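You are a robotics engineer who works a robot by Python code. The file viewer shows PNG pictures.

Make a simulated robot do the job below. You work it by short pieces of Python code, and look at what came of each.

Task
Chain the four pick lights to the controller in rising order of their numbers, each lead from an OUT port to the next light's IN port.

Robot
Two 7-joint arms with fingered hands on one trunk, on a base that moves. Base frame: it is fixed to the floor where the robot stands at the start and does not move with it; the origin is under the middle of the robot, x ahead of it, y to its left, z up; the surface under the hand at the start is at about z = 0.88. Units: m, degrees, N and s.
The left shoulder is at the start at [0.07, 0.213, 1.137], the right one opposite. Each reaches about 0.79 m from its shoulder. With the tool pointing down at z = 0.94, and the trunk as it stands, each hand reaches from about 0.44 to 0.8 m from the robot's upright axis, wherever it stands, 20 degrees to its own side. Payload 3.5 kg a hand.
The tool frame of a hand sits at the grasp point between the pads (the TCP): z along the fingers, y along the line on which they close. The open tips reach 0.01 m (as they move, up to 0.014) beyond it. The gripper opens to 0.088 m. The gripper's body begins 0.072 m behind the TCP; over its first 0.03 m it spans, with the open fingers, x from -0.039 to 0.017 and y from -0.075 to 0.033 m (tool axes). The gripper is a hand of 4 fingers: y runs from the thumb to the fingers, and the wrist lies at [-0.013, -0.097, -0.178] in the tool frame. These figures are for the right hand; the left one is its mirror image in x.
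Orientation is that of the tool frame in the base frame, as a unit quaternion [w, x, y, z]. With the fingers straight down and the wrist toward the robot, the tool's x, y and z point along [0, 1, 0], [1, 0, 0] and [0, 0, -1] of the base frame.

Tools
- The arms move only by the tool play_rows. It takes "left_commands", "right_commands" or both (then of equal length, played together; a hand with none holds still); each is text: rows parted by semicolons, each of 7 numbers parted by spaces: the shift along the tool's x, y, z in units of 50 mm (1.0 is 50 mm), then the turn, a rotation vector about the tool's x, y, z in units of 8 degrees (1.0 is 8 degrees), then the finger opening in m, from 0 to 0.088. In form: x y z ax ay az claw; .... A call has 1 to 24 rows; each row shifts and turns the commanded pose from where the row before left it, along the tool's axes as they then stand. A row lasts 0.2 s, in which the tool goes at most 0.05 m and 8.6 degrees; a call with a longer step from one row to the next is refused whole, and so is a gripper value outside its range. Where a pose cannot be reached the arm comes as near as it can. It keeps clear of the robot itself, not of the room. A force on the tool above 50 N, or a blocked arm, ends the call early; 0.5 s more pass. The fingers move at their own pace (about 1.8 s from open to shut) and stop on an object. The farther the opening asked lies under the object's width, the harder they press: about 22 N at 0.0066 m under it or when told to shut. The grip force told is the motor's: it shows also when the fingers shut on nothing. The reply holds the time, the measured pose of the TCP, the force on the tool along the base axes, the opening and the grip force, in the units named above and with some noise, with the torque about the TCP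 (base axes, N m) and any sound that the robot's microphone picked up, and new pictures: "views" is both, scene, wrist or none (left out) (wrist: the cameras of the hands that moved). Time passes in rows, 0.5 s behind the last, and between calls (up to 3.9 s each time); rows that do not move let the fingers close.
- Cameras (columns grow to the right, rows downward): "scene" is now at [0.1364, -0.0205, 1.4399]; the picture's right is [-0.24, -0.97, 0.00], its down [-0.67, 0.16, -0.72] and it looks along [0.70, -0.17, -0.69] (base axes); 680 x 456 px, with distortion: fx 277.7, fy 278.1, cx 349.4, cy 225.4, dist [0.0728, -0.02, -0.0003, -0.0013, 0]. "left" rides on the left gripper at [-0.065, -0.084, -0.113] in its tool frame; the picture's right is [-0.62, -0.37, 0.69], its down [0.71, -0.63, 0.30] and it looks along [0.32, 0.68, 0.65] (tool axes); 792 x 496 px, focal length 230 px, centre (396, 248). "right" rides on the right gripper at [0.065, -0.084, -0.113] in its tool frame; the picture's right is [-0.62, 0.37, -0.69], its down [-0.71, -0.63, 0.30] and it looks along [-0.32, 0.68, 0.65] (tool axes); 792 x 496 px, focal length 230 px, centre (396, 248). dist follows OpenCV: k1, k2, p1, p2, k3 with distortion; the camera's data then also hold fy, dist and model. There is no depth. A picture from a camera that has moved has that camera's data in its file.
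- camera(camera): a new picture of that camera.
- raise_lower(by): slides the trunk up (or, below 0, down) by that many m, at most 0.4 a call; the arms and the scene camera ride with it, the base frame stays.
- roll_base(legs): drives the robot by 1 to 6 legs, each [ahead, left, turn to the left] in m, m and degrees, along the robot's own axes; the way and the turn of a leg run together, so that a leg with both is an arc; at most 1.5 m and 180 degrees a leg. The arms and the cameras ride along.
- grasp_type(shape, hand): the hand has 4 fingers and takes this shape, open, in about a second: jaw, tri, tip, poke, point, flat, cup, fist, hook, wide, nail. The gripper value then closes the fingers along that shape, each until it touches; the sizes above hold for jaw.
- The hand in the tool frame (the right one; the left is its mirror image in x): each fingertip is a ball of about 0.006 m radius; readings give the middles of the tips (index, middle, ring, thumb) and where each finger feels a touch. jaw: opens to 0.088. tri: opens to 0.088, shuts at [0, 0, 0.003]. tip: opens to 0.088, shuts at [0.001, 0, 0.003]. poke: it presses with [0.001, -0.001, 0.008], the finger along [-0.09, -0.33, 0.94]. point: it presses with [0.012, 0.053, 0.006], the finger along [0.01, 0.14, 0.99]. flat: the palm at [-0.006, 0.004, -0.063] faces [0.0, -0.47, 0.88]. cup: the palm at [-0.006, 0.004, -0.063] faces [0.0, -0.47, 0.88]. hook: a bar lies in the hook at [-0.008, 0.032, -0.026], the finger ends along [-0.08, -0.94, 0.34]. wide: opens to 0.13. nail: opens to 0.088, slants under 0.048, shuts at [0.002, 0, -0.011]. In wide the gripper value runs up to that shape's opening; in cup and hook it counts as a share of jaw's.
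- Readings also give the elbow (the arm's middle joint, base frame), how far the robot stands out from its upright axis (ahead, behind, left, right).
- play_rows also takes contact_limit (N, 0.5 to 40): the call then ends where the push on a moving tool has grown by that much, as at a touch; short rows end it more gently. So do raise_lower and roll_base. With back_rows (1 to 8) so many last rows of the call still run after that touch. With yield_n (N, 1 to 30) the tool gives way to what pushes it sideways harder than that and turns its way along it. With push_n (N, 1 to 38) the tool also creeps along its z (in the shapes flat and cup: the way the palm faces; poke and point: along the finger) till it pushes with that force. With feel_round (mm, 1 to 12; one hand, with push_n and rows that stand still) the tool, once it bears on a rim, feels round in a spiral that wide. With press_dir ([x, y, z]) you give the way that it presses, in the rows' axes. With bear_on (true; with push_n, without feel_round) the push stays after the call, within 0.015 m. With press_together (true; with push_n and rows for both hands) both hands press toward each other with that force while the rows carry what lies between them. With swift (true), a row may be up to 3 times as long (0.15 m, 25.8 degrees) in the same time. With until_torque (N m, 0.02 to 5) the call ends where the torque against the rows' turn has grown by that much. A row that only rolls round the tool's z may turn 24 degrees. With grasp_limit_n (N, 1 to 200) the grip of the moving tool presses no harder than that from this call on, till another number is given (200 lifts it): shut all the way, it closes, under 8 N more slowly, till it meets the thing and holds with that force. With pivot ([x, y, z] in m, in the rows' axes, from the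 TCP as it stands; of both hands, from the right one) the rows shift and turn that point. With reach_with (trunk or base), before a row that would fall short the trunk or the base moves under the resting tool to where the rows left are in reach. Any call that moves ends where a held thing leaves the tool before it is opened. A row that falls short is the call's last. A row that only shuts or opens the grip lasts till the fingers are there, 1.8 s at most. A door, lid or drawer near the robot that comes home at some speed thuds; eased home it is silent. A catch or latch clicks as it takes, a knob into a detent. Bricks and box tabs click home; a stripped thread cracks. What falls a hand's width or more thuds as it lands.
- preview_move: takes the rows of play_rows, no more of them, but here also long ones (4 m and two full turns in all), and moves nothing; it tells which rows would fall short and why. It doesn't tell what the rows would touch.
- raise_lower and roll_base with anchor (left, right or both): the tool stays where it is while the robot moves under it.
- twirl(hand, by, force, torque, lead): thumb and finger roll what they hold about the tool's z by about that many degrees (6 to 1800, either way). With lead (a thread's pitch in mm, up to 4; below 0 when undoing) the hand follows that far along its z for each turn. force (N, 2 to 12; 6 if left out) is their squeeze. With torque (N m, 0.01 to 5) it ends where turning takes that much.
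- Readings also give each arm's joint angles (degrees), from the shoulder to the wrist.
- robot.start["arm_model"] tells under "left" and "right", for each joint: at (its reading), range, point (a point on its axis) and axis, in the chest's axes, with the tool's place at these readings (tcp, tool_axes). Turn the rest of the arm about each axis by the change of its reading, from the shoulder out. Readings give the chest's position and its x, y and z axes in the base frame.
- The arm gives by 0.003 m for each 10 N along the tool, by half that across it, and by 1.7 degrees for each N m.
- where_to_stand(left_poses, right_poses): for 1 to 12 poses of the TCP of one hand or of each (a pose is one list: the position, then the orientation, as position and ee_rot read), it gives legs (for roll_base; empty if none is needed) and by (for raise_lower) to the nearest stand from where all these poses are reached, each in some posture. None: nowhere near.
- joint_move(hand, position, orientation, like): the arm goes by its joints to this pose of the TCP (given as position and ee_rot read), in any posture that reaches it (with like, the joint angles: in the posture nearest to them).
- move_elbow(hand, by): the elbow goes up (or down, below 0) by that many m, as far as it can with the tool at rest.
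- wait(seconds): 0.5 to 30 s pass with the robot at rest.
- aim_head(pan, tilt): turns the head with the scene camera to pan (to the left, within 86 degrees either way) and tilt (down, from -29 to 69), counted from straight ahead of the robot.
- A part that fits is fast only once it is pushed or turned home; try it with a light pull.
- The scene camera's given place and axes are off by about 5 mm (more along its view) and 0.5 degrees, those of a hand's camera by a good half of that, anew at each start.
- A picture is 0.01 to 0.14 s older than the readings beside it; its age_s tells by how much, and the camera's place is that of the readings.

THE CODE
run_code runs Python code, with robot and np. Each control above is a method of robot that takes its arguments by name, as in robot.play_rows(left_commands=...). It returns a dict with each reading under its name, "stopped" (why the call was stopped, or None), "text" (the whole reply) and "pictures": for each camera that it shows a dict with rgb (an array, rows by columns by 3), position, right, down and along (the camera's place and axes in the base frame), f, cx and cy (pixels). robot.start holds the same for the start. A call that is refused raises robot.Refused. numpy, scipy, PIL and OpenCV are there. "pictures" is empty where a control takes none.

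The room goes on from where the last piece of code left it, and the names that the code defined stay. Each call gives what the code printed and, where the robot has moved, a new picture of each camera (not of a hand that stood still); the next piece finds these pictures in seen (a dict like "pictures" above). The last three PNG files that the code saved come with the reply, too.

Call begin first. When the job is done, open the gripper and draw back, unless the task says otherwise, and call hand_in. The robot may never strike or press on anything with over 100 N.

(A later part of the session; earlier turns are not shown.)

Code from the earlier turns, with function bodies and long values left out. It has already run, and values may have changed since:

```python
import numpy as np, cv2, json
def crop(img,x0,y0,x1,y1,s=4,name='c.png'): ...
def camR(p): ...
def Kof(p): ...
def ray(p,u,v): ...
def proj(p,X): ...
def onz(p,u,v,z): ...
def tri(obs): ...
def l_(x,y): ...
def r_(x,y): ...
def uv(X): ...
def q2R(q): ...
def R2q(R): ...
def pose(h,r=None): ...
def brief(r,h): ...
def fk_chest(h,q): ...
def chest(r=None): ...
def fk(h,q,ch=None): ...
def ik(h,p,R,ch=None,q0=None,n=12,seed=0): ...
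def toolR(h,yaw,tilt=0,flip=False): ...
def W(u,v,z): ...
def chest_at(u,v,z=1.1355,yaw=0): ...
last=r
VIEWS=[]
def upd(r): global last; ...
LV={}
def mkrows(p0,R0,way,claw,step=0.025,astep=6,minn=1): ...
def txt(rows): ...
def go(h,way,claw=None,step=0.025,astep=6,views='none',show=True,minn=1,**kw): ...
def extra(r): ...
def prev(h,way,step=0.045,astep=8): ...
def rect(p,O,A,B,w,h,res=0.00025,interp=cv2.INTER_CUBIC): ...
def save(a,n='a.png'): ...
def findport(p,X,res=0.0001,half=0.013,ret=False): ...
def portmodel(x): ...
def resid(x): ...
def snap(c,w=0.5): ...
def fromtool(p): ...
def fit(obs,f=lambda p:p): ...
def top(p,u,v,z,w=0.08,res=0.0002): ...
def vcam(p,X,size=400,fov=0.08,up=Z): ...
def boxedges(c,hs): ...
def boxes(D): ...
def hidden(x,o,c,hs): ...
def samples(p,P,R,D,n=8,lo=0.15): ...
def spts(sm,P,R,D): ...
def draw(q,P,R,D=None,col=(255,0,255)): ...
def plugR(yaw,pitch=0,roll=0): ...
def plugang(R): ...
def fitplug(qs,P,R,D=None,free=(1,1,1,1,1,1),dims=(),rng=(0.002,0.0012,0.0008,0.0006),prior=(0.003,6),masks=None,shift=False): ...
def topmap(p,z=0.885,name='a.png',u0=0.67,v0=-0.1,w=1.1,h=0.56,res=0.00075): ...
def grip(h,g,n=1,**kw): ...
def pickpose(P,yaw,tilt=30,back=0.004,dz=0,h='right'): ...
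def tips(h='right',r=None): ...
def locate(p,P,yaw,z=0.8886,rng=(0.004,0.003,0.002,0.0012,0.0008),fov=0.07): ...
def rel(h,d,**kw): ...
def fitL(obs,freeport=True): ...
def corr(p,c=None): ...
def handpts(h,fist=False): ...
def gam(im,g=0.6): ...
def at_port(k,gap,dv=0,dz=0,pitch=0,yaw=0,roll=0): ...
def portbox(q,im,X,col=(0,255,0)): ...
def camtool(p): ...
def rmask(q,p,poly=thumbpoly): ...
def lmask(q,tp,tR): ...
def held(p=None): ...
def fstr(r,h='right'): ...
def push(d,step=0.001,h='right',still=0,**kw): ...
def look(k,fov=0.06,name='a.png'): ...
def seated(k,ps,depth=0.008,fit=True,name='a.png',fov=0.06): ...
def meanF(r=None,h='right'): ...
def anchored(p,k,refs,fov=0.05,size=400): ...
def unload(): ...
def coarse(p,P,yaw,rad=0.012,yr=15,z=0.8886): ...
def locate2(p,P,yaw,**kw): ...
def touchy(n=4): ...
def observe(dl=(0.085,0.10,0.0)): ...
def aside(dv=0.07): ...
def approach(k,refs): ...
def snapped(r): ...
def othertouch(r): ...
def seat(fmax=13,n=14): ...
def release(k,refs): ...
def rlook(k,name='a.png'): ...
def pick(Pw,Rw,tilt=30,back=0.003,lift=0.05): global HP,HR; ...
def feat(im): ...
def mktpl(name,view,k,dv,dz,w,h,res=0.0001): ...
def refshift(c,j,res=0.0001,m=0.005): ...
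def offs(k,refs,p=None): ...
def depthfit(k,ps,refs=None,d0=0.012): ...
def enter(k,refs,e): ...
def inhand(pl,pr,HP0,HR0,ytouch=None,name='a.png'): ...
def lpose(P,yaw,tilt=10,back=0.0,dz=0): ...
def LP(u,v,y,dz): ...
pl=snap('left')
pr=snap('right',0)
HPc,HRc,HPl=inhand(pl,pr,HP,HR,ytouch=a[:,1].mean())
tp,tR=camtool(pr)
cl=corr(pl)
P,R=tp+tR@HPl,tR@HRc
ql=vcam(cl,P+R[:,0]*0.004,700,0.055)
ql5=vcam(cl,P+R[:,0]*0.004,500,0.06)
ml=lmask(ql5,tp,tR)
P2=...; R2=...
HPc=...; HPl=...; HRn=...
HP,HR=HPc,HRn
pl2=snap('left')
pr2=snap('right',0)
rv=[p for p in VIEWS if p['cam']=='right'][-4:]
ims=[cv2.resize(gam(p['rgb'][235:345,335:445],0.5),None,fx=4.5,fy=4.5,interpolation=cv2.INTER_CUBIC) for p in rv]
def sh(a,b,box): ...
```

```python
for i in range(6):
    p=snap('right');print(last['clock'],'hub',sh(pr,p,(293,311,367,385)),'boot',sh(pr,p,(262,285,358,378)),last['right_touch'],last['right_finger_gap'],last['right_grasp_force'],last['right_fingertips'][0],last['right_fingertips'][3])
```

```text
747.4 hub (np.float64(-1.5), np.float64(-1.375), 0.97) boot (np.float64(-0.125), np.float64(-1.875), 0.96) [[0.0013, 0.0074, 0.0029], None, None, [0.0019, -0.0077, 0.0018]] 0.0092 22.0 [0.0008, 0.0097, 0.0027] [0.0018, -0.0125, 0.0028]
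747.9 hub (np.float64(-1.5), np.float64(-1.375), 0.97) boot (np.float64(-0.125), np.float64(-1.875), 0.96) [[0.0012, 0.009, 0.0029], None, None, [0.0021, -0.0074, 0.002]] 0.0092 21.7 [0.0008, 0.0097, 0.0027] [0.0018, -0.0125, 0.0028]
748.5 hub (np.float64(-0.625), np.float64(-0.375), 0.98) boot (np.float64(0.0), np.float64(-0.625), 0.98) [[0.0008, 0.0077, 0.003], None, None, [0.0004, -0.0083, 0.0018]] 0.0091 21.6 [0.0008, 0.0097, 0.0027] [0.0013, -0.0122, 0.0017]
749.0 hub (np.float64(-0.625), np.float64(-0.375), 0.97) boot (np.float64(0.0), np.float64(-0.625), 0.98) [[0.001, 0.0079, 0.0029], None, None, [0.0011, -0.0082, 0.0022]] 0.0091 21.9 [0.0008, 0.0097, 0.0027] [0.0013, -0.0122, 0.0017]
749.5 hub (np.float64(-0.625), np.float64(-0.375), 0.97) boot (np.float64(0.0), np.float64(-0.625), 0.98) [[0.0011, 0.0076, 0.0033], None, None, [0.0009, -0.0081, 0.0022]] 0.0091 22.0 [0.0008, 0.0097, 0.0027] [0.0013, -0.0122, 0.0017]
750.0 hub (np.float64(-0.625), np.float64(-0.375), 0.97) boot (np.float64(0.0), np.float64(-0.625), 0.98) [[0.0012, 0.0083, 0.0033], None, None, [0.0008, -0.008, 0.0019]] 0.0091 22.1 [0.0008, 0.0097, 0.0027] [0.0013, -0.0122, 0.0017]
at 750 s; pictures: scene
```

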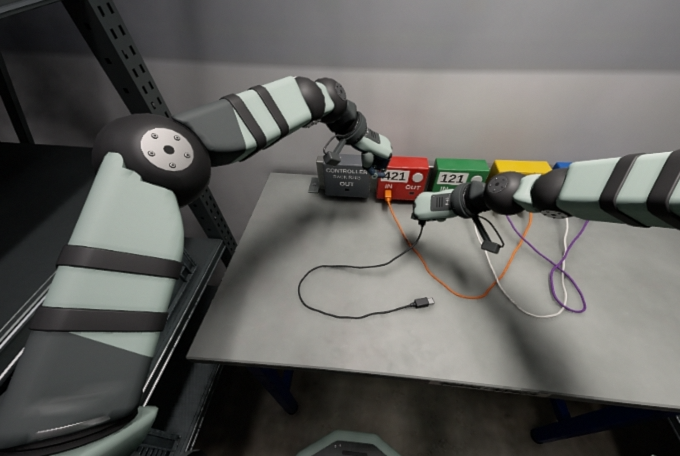

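```python
rv=[p for p in VIEWS if p['cam']=='right']
for p in rv[-32:-8]:
    h=sh(pr,p,(293,311,367,385))
    print(p.get('idx'),uv(p['tp']).round(3),float(h[0]),float(h[1]),h[2])
for i in range(6):
    p=snap('right',1.5);h=sh(pr,p,(293,311,367,385));b=sh(pr,p,(262,285,358,378));print(last['clock'],'hub',float(h[0]),float(h[1]),'boot',float(b[0]),float(b[1]),last['right_finger_gap'],last['right_fingertips'][0],last['right_fingertips'][3])
```

```text
147 [ 0.836 -0.196  0.971] -1.625 5.0 -0.04
149 [ 0.581 -0.45   1.   ] 5.0 -4.625 0.04
150 [ 0.47  -0.473  0.932] -0.25 3.75 0.35
151 [ 0.561 -0.46   0.99 ] 1.375 -3.125 0.27
152 [ 0.465 -0.488  0.926] 2.75 -1.5 0.48
156 [ 0.748 -0.486  0.932] -5.0 -4.25 0.05
157 [ 0.745 -0.487  0.927] -0.375 -4.125 0.41
160 [ 0.74  -0.359  0.975] -0.875 0.75 0.96
161 [ 0.838 -0.403  0.932] -0.875 0.375 0.97
162 [ 0.84  -0.406  0.931] -0.875 0.375 0.97
163 [ 0.841 -0.406  0.931] -0.25 0.875 0.97
165 [ 0.842 -0.404  0.931] -0.125 0.875 0.97
166 [ 0.842 -0.404  0.931] -0.25 0.875 0.97
167 [ 0.842 -0.404  0.931] -0.125 0.875 0.97
168 [ 0.841 -0.406  0.931] -0.125 0.875 0.97
169 [ 0.849 -0.406  0.933] -0.875 -0.25 0.98
171 [ 0.85  -0.406  0.932] -0.75 0.0 0.97
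173 [ 0.859 -0.405  0.932] -0.875 -0.25 0.98
174 [ 0.838 -0.406  0.97 ] 5.0 -5.0 0.23
189 [0.799 0.19  0.973] 5.0 -5.0 0.12
190 [0.826 0.245 0.952] -0.75 4.375 0.29
191 [0.725 0.108 0.927] 5.0 -3.0 0.35
192 [0.722 0.113 0.913] -0.375 -3.625 0.38
193 [0.721 0.114 0.933] -0.5 0.875 0.97
751.5 hub -0.625 -0.375 boot 0.0 -0.625 0.0091 [0.0008, 0.0097, 0.0027] [0.0013, -0.0122, 0.0017]
753.0 hub -0.625 -0.375 boot 0.0 -0.625 0.0091 [0.0008, 0.0097, 0.0027] [0.0013, -0.0122, 0.0017]
754.5 hub 4.25 4.375 boot -4.5 5.0 0.0086 [0.0008, 0.0097, 0.0027] [-0.0053, -0.0109, 0.0003]
756.4 hub -3.125 -2.25 boot 0.0 -3.5 0.0085 [0.001, 0.0089, 0.0028] [0.0041, -0.0123, 0.0024]
757.9 hub -0.375 1.0 boot -1.375 1.75 0.0084 [0.001, 0.0089, 0.0028] [0.0, -0.013, 0.0022]
759.4 hub -0.125 1.375 boot -1.625 2.25 0.0084 [0.001, 0.0089, 0.0028] [0.0, -0.013, 0.0022]
at 759 s; pictures: scene
```

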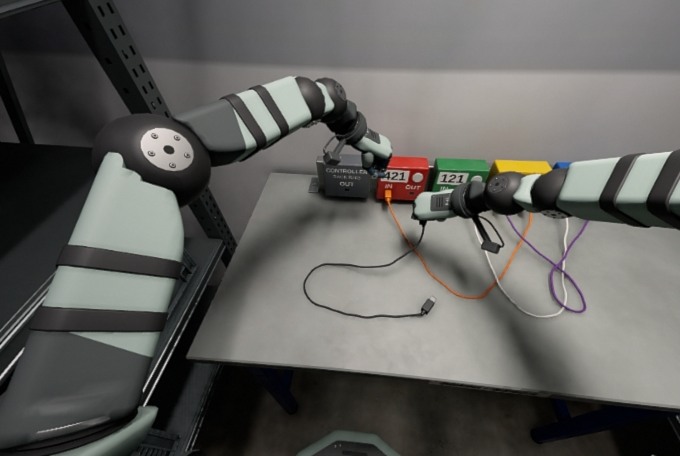

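```python
print(last['text'])
go('left',(W(0.76,0.22,1.08),toolR('left',45,22)),step=0.025,show=False)
go('right',[(W(0.74,0.09,0.945),toolR('right',-15,33)),(W(0.75,0.13,0.91),toolR('right',-25,33))],step=0.012)
p=snap('right');P,R=held(p);q=vcam(corr(p),P,500,0.07);q['rgb']=gam(q['rgb'],0.5)
save(np.hstack([q['rgb'],draw(q,P,R)]),'b.png')
topmap(snap('scene',0),v0=0.05,w=0.9);
```

```text
clock: 759.4
left_position: [0.8109, 0.0377, 1.0384]
left_ee_rot: [-0.003, 0.996, 0.028, 0.086]
left_ft_force: [-0.5, -0.6, 0.6]
left_mean force: [0.09, 0.18, 0.09]
left_ft_torque: [-0.01, 0.0, 0.01]
left_finger_gap: 0.0802
left_grasp_force: 0.0
left_shape: fist
left_fingertips: [[-0.0049, -0.0045, -0.0493], [0.0089, -0.0062, -0.0479], [0.0215, -0.0086, -0.0522], [-0.0162, 0.0153, -0.0172]]
left_joint angles: [120.4, 4.5, 43.4, 55.2, 12.7, -47.7, -81.5]
left_elbow: [0.5393, 0.2909, 1.2653]
right_position: [0.737, -0.0713, 0.9723]
right_ee_rot: [0.281, 0.061, 0.958, -0.014]
right_ft_force: [0.4, 1.0, 0.5]
right_mean force: [0.1, -0.11, -0.23]
right_ft_torque: [-0.01, 0.01, -0.01]
right_finger_gap: 0.0084
right_grasp_force: 22.2
right_shape: tip
right_fingertips: [[0.001, 0.0089, 0.0028], [-0.0067, -0.0017, -0.0486], [-0.0215, -0.0039, -0.0544], [0.0, -0.013, 0.0022]]
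right_touch: [[0.0012, 0.0061, 0.0026], -, -, [0.0008, -0.0078, 0.0021]]
right_joint angles: [136.5, 22.1, 14.9, 102.1, -16.3, -11.6, -103.9]
right_elbow: [0.4235, -0.2309, 1.3181]
trunk travel left (down, up): [-0.699, 0.141]
robot x, y, heading: [0.1826, 0.114, -6.8]
stands out: [0.667, 0.265, 0.292, 0.386]
chest position: [0.1838, 0.1145, 1.1345]
chest axes: [[0.9931, -0.1175, -0.0039], [0.1175, 0.9931, 0.0006], [0.0039, -0.001, 1.0]]
head pan, tilt: [5.0, 48.1]
right uv [0.7501 0.1301 0.909 ] F(uv) [-0.  -0.6 -0.2] T [-0.04, -0.03, 0.01] gap 0.0084 gf 22.2 stop None t 764.7
   err mm [ 0.1376  0.0884 -1.    ] deg [-0.21 -0.3   0.12] q [126.0, -0.5, 29.5, 99.1, 8.5, 17.1, -68.9]
   >> right_touch: [[0.0008, 0.0068, 0.0033], -, -, [-0.0006, -0.0092, 0.002]]
   >> right joints allow a turn about the tool's z of: [80.0, -80.0]
at 765 s; pictures: scene, right, left, b.png, a.png
```

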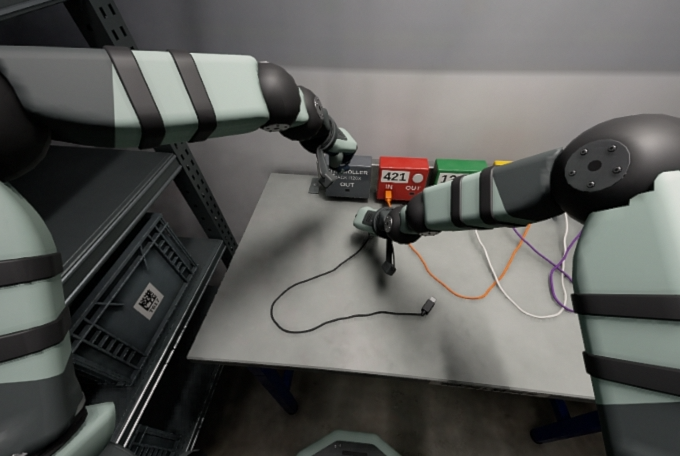

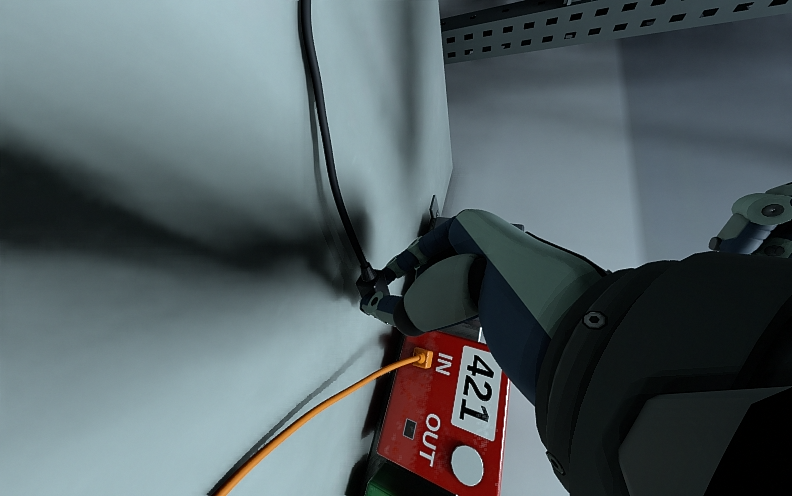

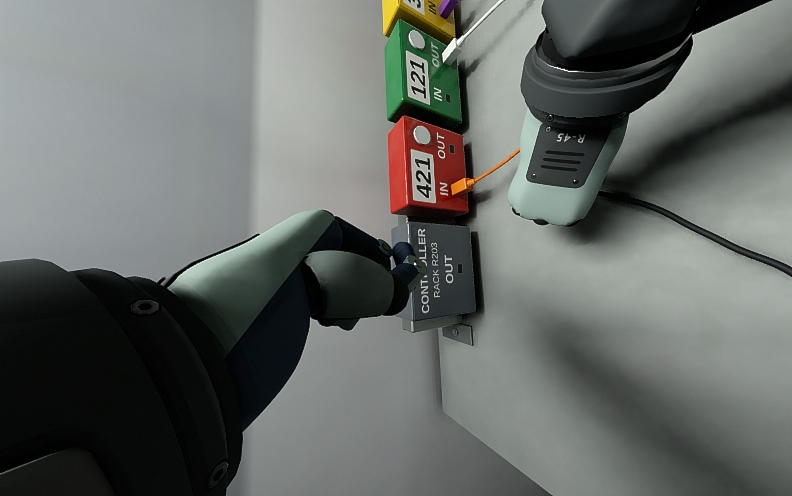

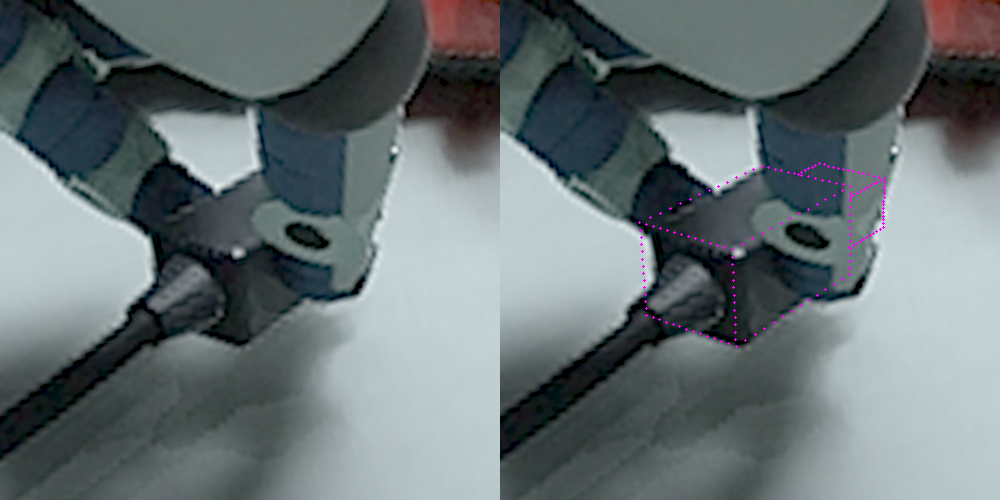

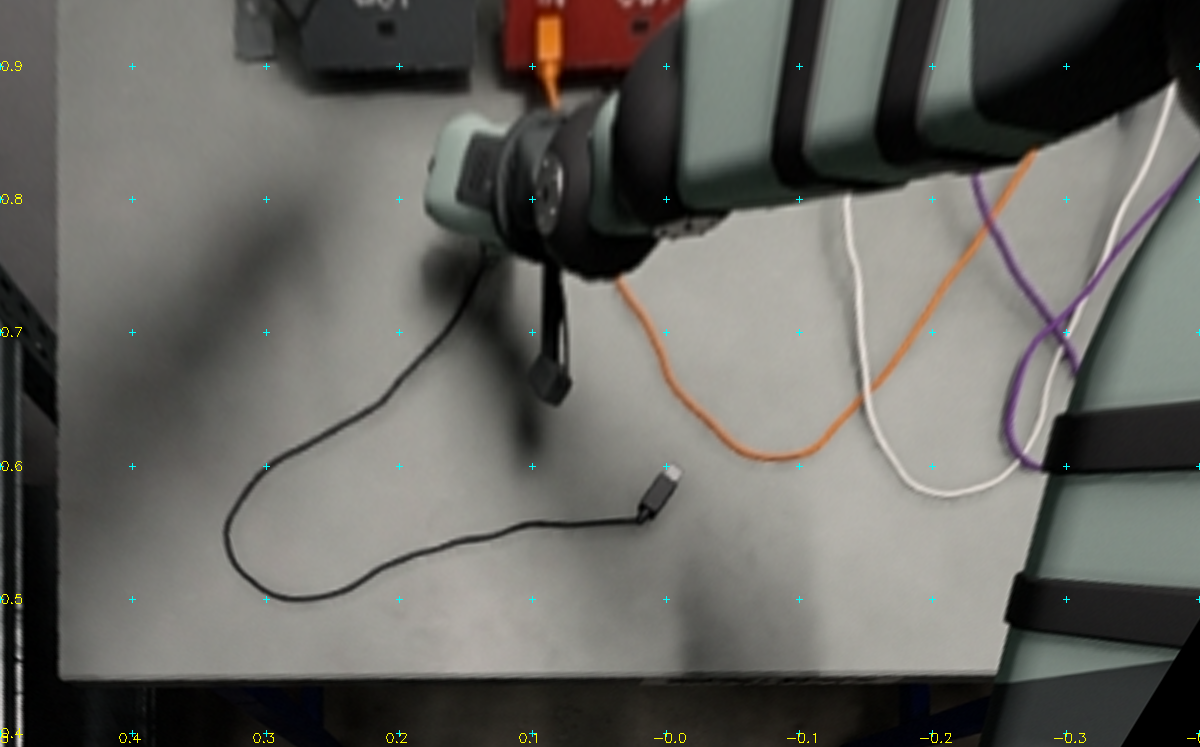

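```python
P,R=held();print(uv(P),plugang(R))
r=push((0,0,0.8886-P[2]+0.0002),step=0.004,contact_limit=2.5)
r=grip('right',0.036,2);brief(r,'right')
push((0,0,0.03),step=0.008)
pr=snap('right')
Pw,Rw,im=locate2(pr,P,-32,rad=0.012,yr=18)
save(gam(im,0.6))
```

```text
[0.753  0.1287 0.9045] [-27.4256   0.1207  -1.9912]
moved [ -1.4   0.2 -15.1] nose [0.7743 0.1172 0.8894] F [ 1.  -0.2  0. ] T [0.01, 0.02, 0.0] gap 0.0084 
   >> right_touch: [[0.0009, 0.0067, 0.0024], -, -, [-0.0004, -0.0092, 0.0017]]
right uv [0.7486 0.1301 0.8941] F(uv) [ 0.3 -0.4 -0.3] T [-0.01, 0.0, 0.03] gap 0.0358 gf 0.1 stop None t 768.1
moved [ 0.3  0.6 29.7] nose [0.7746 0.1177 0.9193] F [0.1 0.9 0.2] T [-0.01, -0.03, -0.01] gap 0.0358 
plug [0.755  0.1264 0.8886] [-31.5685  -0.       0.    ]
at 770 s; pictures: scene, right, a.png
```

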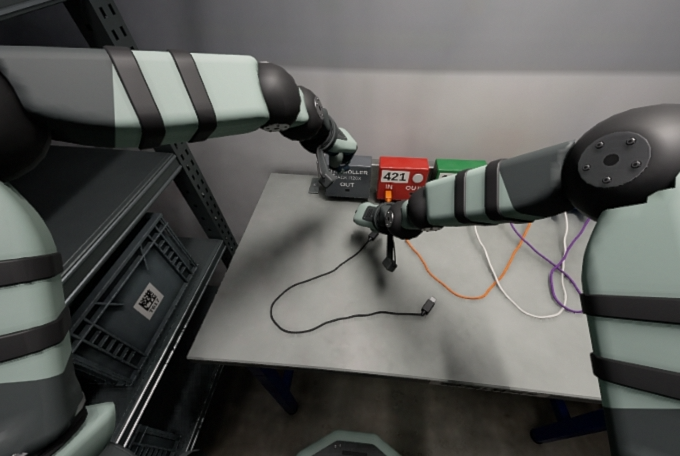

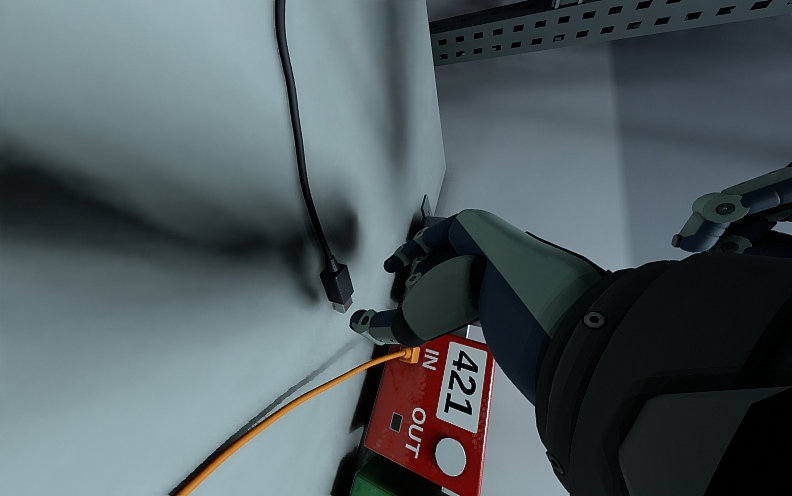

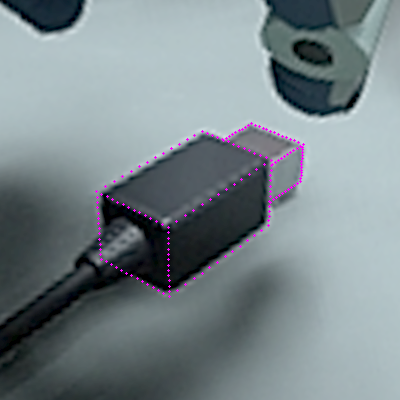

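```python
y=plugang(Rw)[0]
go('right',pickpose(Pw,y,33,0.002,dz=0.02),step=0.008,show=False)
tg=pickpose(Pw,y,33,0.002,dz=-0.0003)
r=go('right',tg,step=0.004,contact_limit=2.5)
pr=snap('right');tp,tR=camtool(pr)
print('cam err',uv(tp-tg[0])*1000)
P2,R2,im=locate(pr,Pw,y,rng=(0.0015,0.001,0.0008))
print('HP est',tR.T@(P2-tp)*1000)
save(gam(im,0.6))
```

```text
right uv [0.754  0.1277 0.8887] F(uv) [-0.1  0.9  0.1] T [-0.03, 0.0, -0.02] gap 0.0358 gf 0.0 stop stopped in row 6 (right hand): the force on the tool changed by as much as was asked; the commanded pose now lies on the row's line, as far along as the tool got t 772.5
   err mm [ 1.2853 -0.988  -2.3883] deg [-0.2   0.04 -0.25] q [123.4, -4.2, 29.9, 97.1, 14.9, 20.1, -60.0]
   >> right_touch: [-, -, -, [0.0029, -0.0283, 0.01]]
   >> right joints allow a turn about the tool's z of: [70.0, -90.0]
   >> stopped in row 6 (right hand): the force on the tool changed by as much as was asked; the commanded pose now lies on the row's line, as far along as the tool got
cam err [ 0.3068 -1.027  -1.3344]
plug [0.7527 0.1263 0.8886] [-28.4211  -0.       0.    ]
HP est [ 0.1976 -1.3599  1.252 ]
at 773 s; pictures: scene, right, a.png
```

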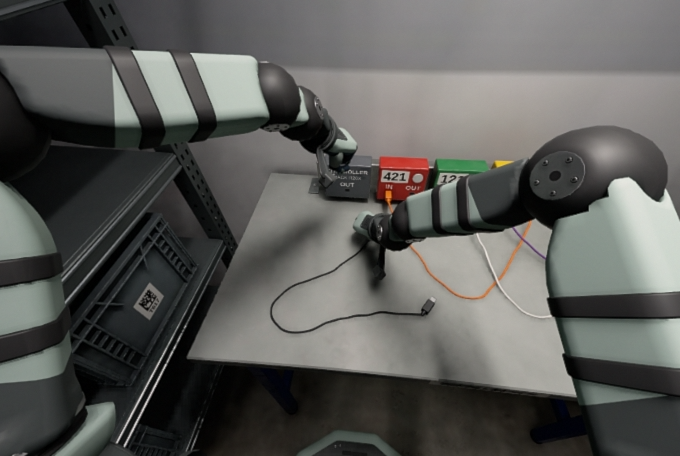

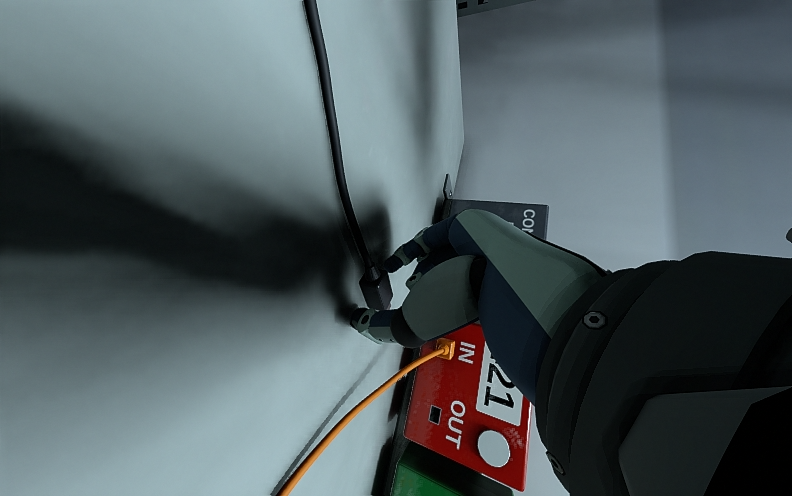

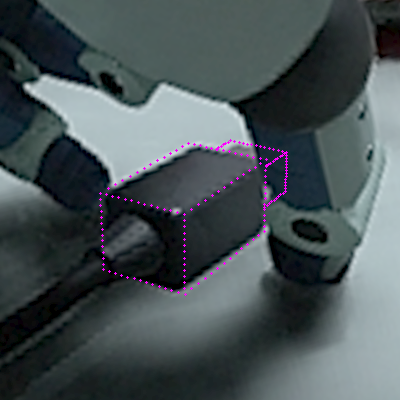

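```python
d=np.array([np.cos(np.radians(y)),np.sin(np.radians(y))])
push((-0.002*d[0],-0.002*d[1],0.0016),step=0.002,still=1)
r=grip('right',0.022,1);r=grip('right',0.0,3);brief(r,'right');extra(r)
HP=np.array([-0.0012,-0.0007,0.0041]);HR=toolR('right',y,33).T@Rw
push((0,0,0.03),step=0.008)
pr=snap('right');P,R=held(pr);q=vcam(corr(pr),P,500,0.07);q['rgb']=gam(q['rgb'],0.5)
save(np.hstack([q['rgb'],draw(q,P,R)]))
for i in range(4):
    p=snap('right',1.0);h=sh(pr,p,(293,311,367,385));b=sh(pr,p,(262,285,358,378));print(last['clock'],'hub',float(h[0]),float(h[1]),'boot',float(b[0]),float(b[1]),last['right_finger_gap'],last['right_fingertips'][0],last['right_fingertips'][3])
```

```text
moved [-2.7  1.7  2.9] nose [0.7752 0.1135 0.8872] F [-0.5 -0.1 -0.8] T [0.02, -0.01, 0.01] gap 0.0355 
right uv [0.7514 0.1294 0.8916] F(uv) [-0.3 -0.1 -0.9] T [0.02, 0.0, -0.01] gap 0.0085 gf 22.5 stop None t 776.5
   >> left_mean force: [-0.14, 0.0, -0.16]
   >> right_mean force: [0.12, 0.13, -0.14]
   >> right_touch: [[0.0002, 0.0095, 0.003], -, -, [-0.0006, -0.0071, 0.002]]
   >> right joints allow a turn about the tool's z of: [70.0, -90.0]
moved [ 0.7 -0.9 30.1] nose [0.7763 0.1127 0.9189] F [0.5 0.4 0.7] T [-0.02, 0.01, -0.01] gap 0.0085 
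   >> right_touch: [[0.0009, 0.0084, 0.0031], -, -, [-0.0002, -0.0066, 0.0022]]
779.4 hub 0.0 0.0 boot 0.0 0.0 0.0085 [0.001, 0.0117, 0.0044] [-0.0004, -0.0105, 0.0025]
780.4 hub 0.0 0.0 boot 0.0 0.0 0.0085 [0.001, 0.0117, 0.0044] [-0.0004, -0.0105, 0.0025]
781.4 hub 0.0 0.0 boot 0.0 0.0 0.0085 [0.001, 0.0117, 0.0044] [-0.0004, -0.0105, 0.0025]
782.4 hub 0.0 0.0 boot 0.0 0.0 0.0085 [0.001, 0.0117, 0.0044] [-0.0004, -0.0105, 0.0025]
at 782 s; pictures: scene, right, a.png
```

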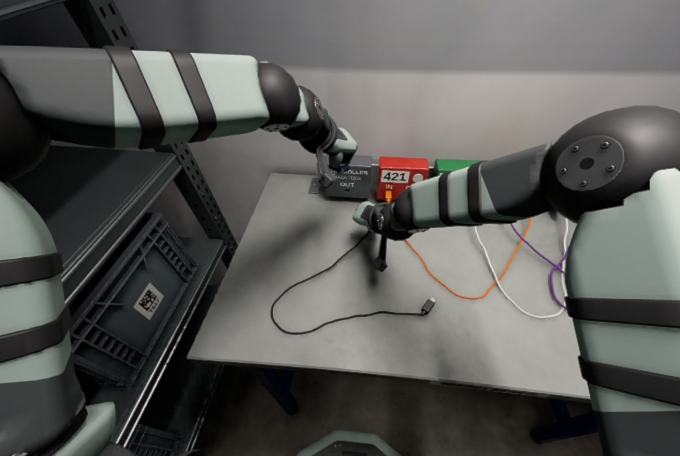

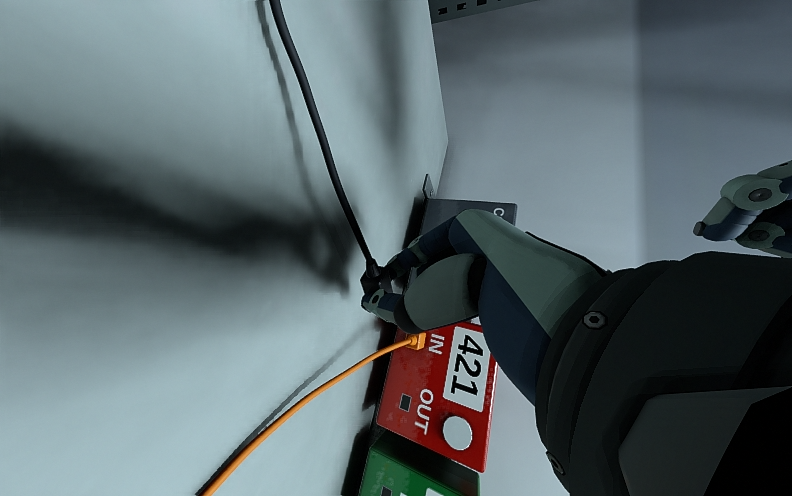

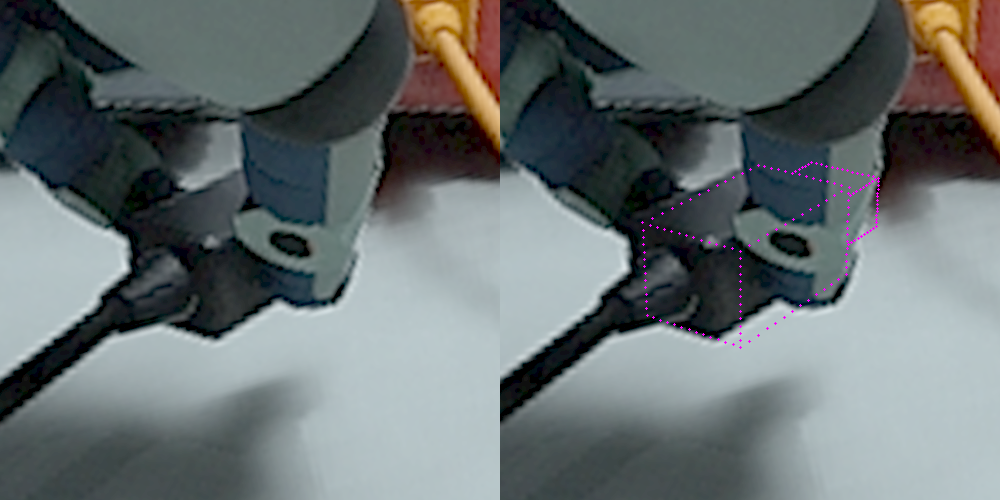

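```python
HP=np.array([-0.0005,0.0009,0.004])
go('right',[(W(0.745,0.10,0.955),toolR('right',-15,33)),(W(0.74,0.075,0.972),toolR('right',0,33))],step=0.012)
go('left',[(W(0.80,0.19,1.03),toolR('left',20,25))],step=0.02,show=False);print(last['stands out'])
observe();print(last['stands out'])
pl=snap('left');pr=snap('right',0);a=touchy(3)
HPc,HRc,HPl=inhand(pl,pr,HP,HR,ytouch=a[:,1].mean())
HPc,HRc,HPl=inhand(pl,pr,HPc,HRc,ytouch=a[:,1].mean())
```

```text
right uv [0.7389 0.0754 0.9719] F(uv) [ 0.1  0.1 -0.5] T [-0.02, -0.02, -0.02] gap 0.0085 gf 21.4 stop None t 784.3
   err mm [-1.0828  0.4135 -0.1   ] deg [0.33 0.17 0.28] q [134.6, 15.2, 19.8, 101.3, -14.4, -7.2, -98.3]
   >> right_touch: [[0.0008, 0.0089, 0.0029], -, -, [0.0, -0.0068, 0.002]]
   >> right joints allow a turn about the tool's z of: [160.0, -90.0]
[0.66, 0.265, 0.346, 0.346]
left uv [0.8252 0.1748 0.97  ] F(uv) [-0.4  0.1 -0.8] T [0.0, 0.02, -0.01] gap 0.0802 gf 0.2 stop None t 788.1
   err mm [ 0.1523 -1.4571  1.3882] deg [0.02 0.13 0.07] q [115.2, 11.4, 38.8, 64.0, 2.8, -33.0, -100.5]
   >> right_touch: [[0.0004, 0.0091, 0.0035], -, -, [0.0, -0.0078, 0.002]]
   >> left joints allow a turn about the tool's z of: [40.0, -140.0]
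[0.682, 0.265, 0.328, 0.347]
touch [[1.1, 7.8, 2.9], [0.1, -7.7, 3.2]]
before [-0.5  0.9  4. ] [ 0.1566 -0.2617  0.3681] 
left fit [-1.4445  0.0667  3.6769] [-1.5238 -0.942  -0.9952] 
right fit [0.47   0.0667 2.2145]
before [0.47   0.0667 2.2145] [-1.5238 -0.942  -0.9952] 
left fit [-1.3655  0.0667  3.7837] [-2.107  -0.6579 -1.4774] 
right fit [0.2694 0.0667 2.3939]
at 790 s; pictures: scene, right, left, a.png
```

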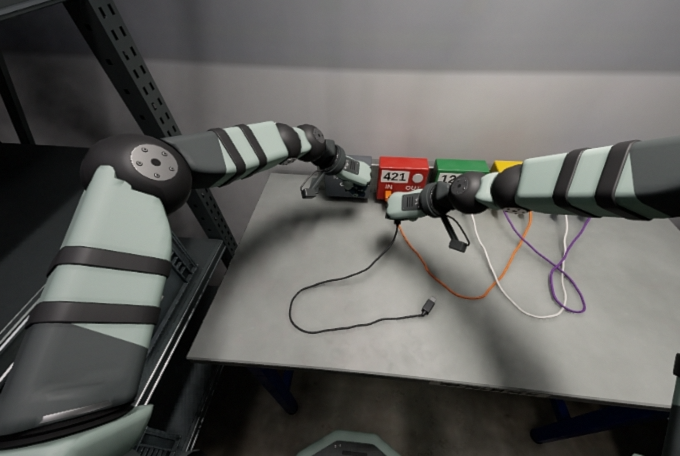

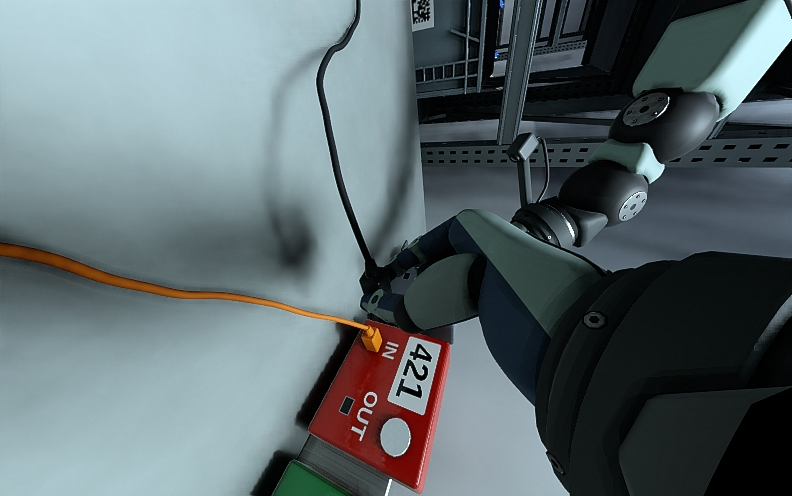

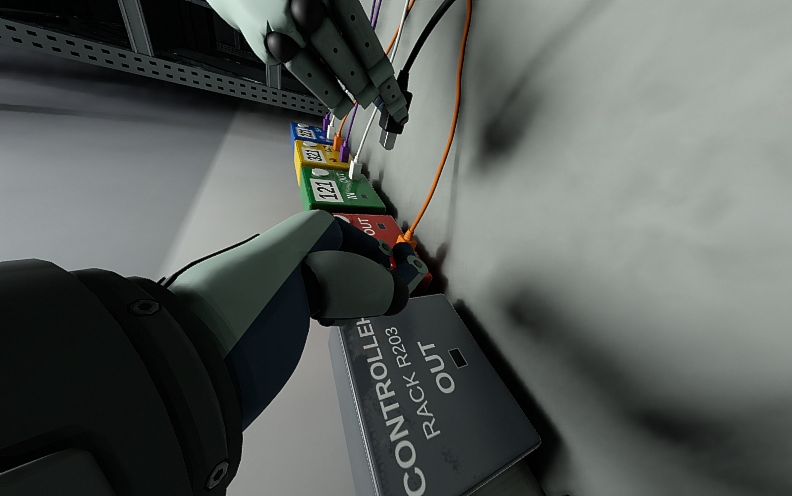

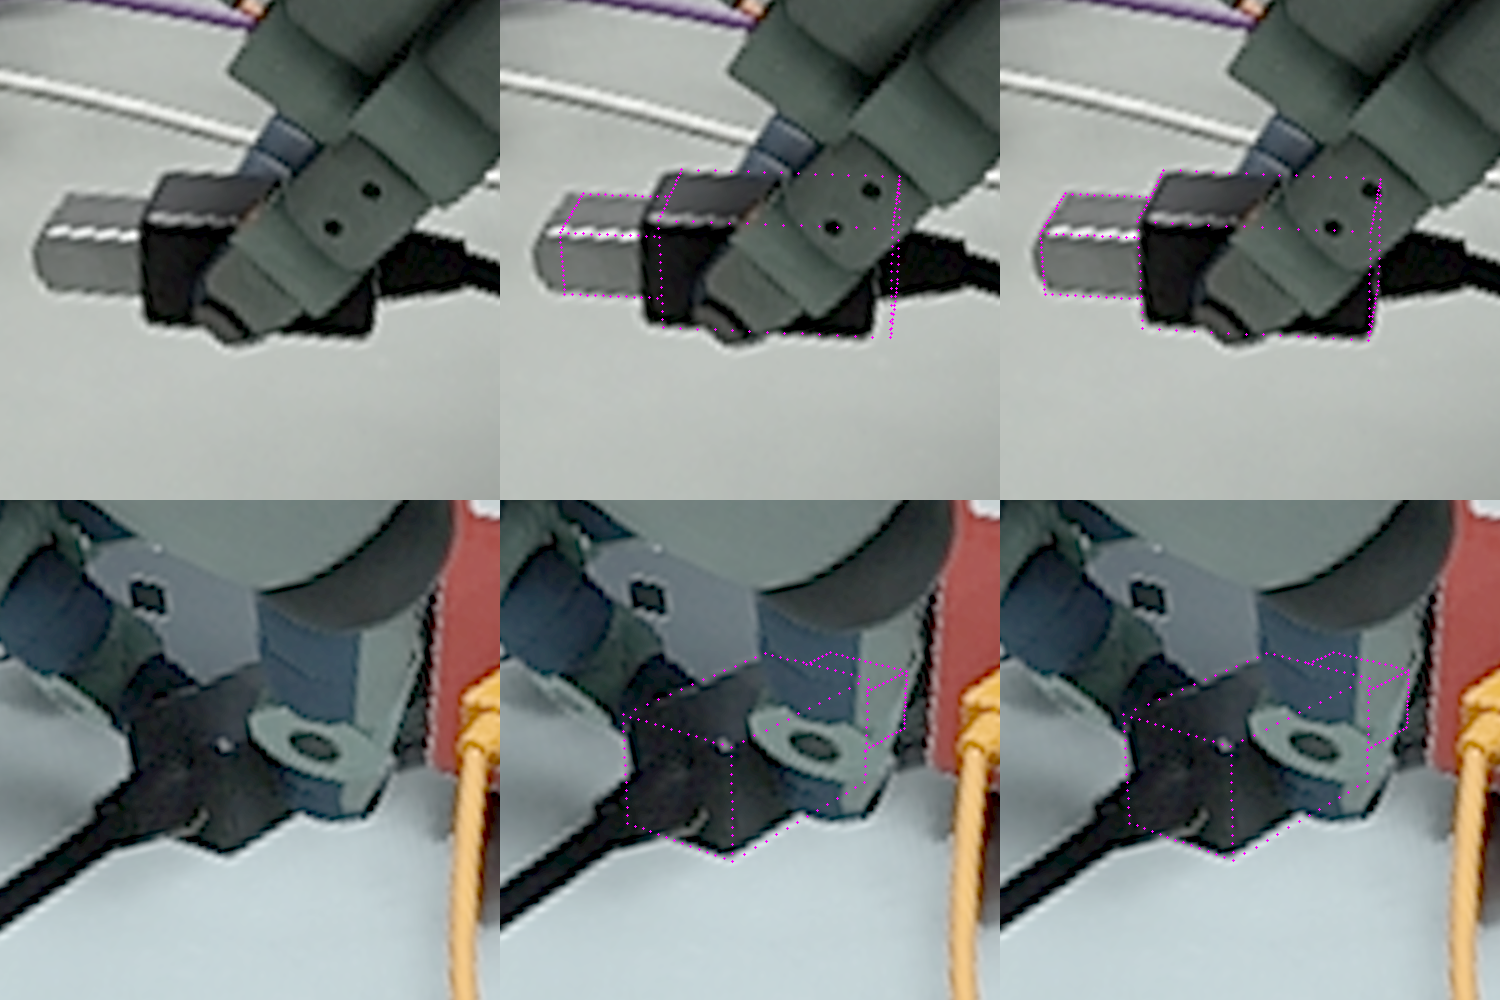

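```python
a=touchy(10);print(a[:,1].mean())
p=snap('right',0);h=sh(pr,p,(293,311,367,385));b=sh(pr,p,(262,285,358,378));print('hub',float(h[0]),float(h[1]),'boot',float(b[0]),float(b[1]))
yt=(a[:,1].mean()*2+0.0011)/3
HPc,HRc,HPl=inhand(pl,pr,np.array([-0.0005,0.0009,0.0035]),toolR('right',0,33).T@plugR(-1.5,-0.5,-0.5),ytouch=yt)
```

```text
touch [[0.7, 8.2, 3.0], [-0.1, -8.1, 2.9]]
7.999999999999848e-05
hub -0.125 0.125 boot -0.125 0.125
before [-0.5  0.9  3.5] [-1.3403 -0.7713 -0.1389] 
left fit [-1.4619  0.42    3.5936] [-1.9749 -0.8912 -1.0645] 
right fit [0.3057 0.42   2.643 ]
at 795 s; pictures: scene, a.png
```

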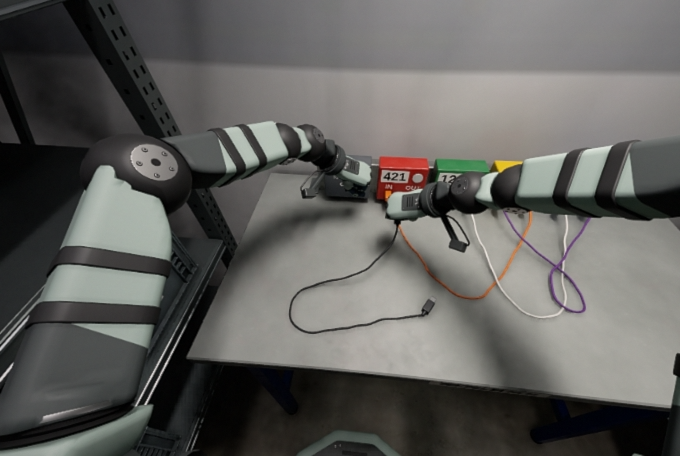

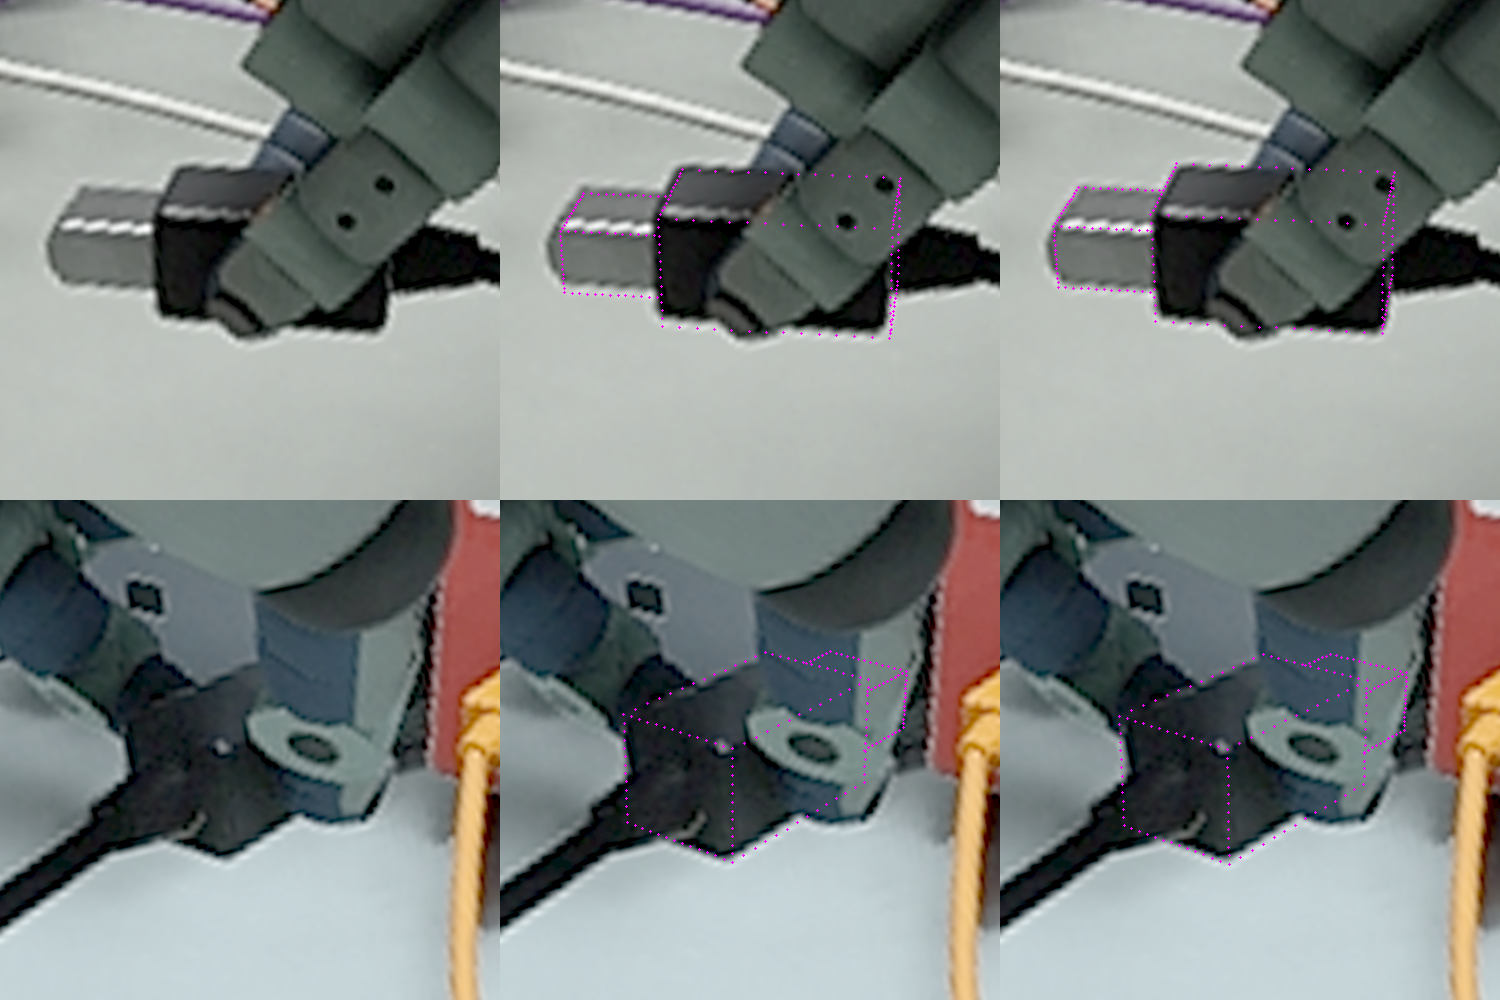

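```python
HP=np.array([0.0002,0.00025,0.0026]);HR=HRc;PREF=pr
go('left',[(W(0.78,0.21,1.04),toolR('left',25,25)),(W(0.705,0.28,1.115),toolR('left',62,20))],step=0.02,show=False);print(last['stands out'])
def drift(p=None):
    p=p or LV['right'];h=sh(PREF,p,(293,311,367,385));b=sh(PREF,p,(262,285,358,378));print('   drift hub',float(h[0]),float(h[1]),'boot',float(b[0]),float(b[1]),b[2])
way=[(W(0.78,0.16,0.96),toolR('right',0,33)),at_port('ctl',0.03,dz=0.004),at_port('ctl',0.008)]
prev('right',way+[at_port('ctl',-0.016)])
go('right',way,step=0.012)
e=offs('ctl',['tctl203']);offs('ctl',['tctlT'],LV['right']);drift();rlook('ctl')
```

```text
[0.589, 0.265, 0.372, 0.346]
every row is in reach
right fingertips at the last pose, as now bent (base frame): [[0.885, 0.11, 0.929], [0.861, 0.098, 0.977], [0.87, 0.095, 0.989], [0.883, 0.088, 0.93]]
right uv [0.8403 0.2055 0.9319] F(uv) [-0.3  0.3  0. ] T [-0.01, -0.04, 0.03] gap 0.0082 gf 21.7 stop None t 801.8
   err mm [ 0.3155 -0.2447  0.7852] deg [-0.1  -0.27 -0.25] q [109.2, -5.4, 27.5, 55.2, -11.9, -19.4, -88.7]
   >> right_touch: [[0.0011, 0.0085, 0.0038], -, -, [0.0, -0.0075, 0.0032]]
   >> right joints allow a turn about the tool's z of: [150.0, -30.0]
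   match tctl203 0.99
nose-port mm: picture [-7.26 -1.24  1.18] reading [-7.46 -0.47  0.91] port shift [-0.   1.8 -0.5] ang [-0.31  0.2   0.  ]
   match tctlT 0.97
nose-port mm: picture [-7.26 -1.14  1.18] reading [-7.46 -0.47  0.91] port shift [ 0.   1.7 -0.5] ang [-0.31  0.2   0.  ]
   drift hub -0.125 0.125 boot -2.625 -4.875 0.75
at 802 s; pictures: scene, right, left, a.png
```

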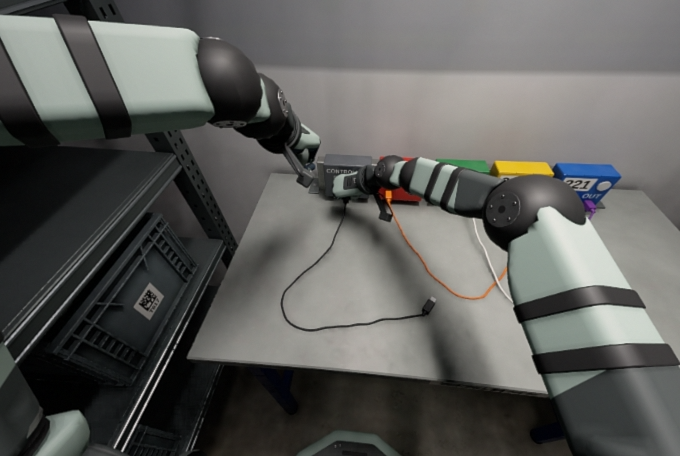

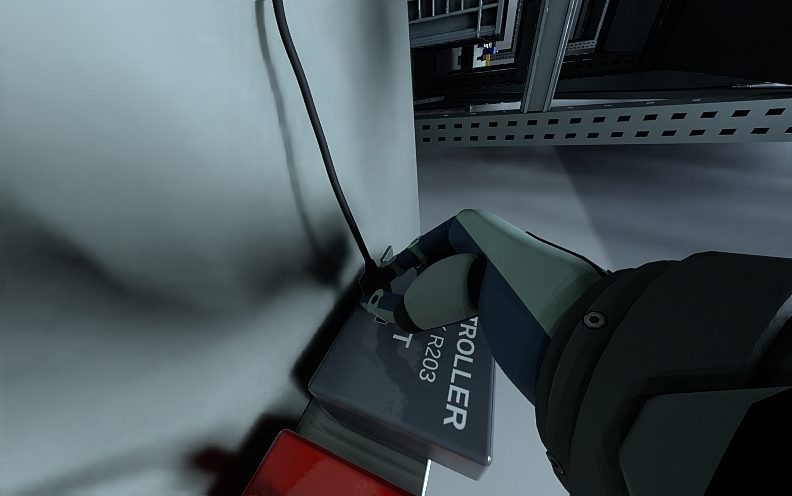

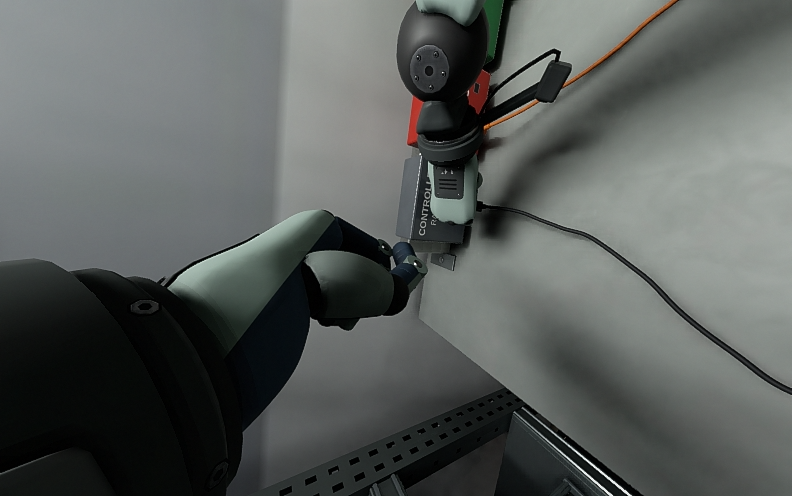

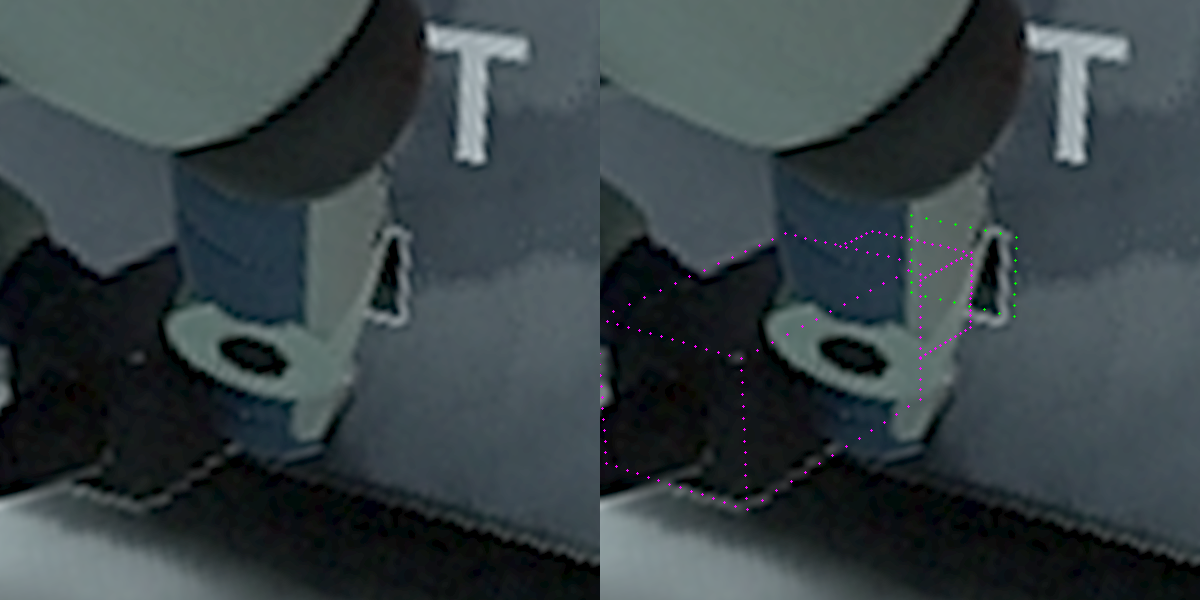

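```python
push((0.001,0.0011,-0.001),still=1)
e=offs('ctl',['tctl203','tctlT']);drift()
push((0.0015,-e[1]*0.6,-e[2]*0.6),still=1)
e=offs('ctl',['tctl203','tctlT']);drift();rlook('ctl')
```

```text
moved [ 1.5  1.7 -0.9] nose [0.8689 0.2074 0.9289] F [0.9 0.6 0.6] T [0.01, -0.01, -0.01] gap 0.0082 
   >> right_touch: [[0.0005, 0.0078, 0.0032], -, -, [-0.0001, -0.0075, 0.0029]]
   match tctl203 0.99
   match tctlT 0.98
nose-port mm: picture [-5.81  0.29  0.13] reading [-6.07  1.36 -0.19] port shift [ 0.   -0.55  0.4 ] ang [-0.18  0.29  0.08]
   drift hub -0.125 0.125 boot 0.0 0.75 0.76
moved [ 1.6 -0.  -1.6] nose [0.8704 0.2075 0.9271] F [-0.2 -0.1 -0.2] T [0.03, -0.03, 0.01] gap 0.0082 
   >> right_touch: [[0.0009, 0.0086, 0.0025], -, -, [0.0001, -0.0073, 0.0032]]
   match tctl203 0.99
   match tctlT 0.97
nose-port mm: picture [-4.71 -0.25 -0.78] reading [-4.48  1.56 -1.79] port shift [ 0.   1.2 -0.3] ang [-0.28  0.2   0.02]
   drift hub -0.125 0.125 boot -2.25 -5.0 0.76
at 805 s; pictures: scene, a.png
```

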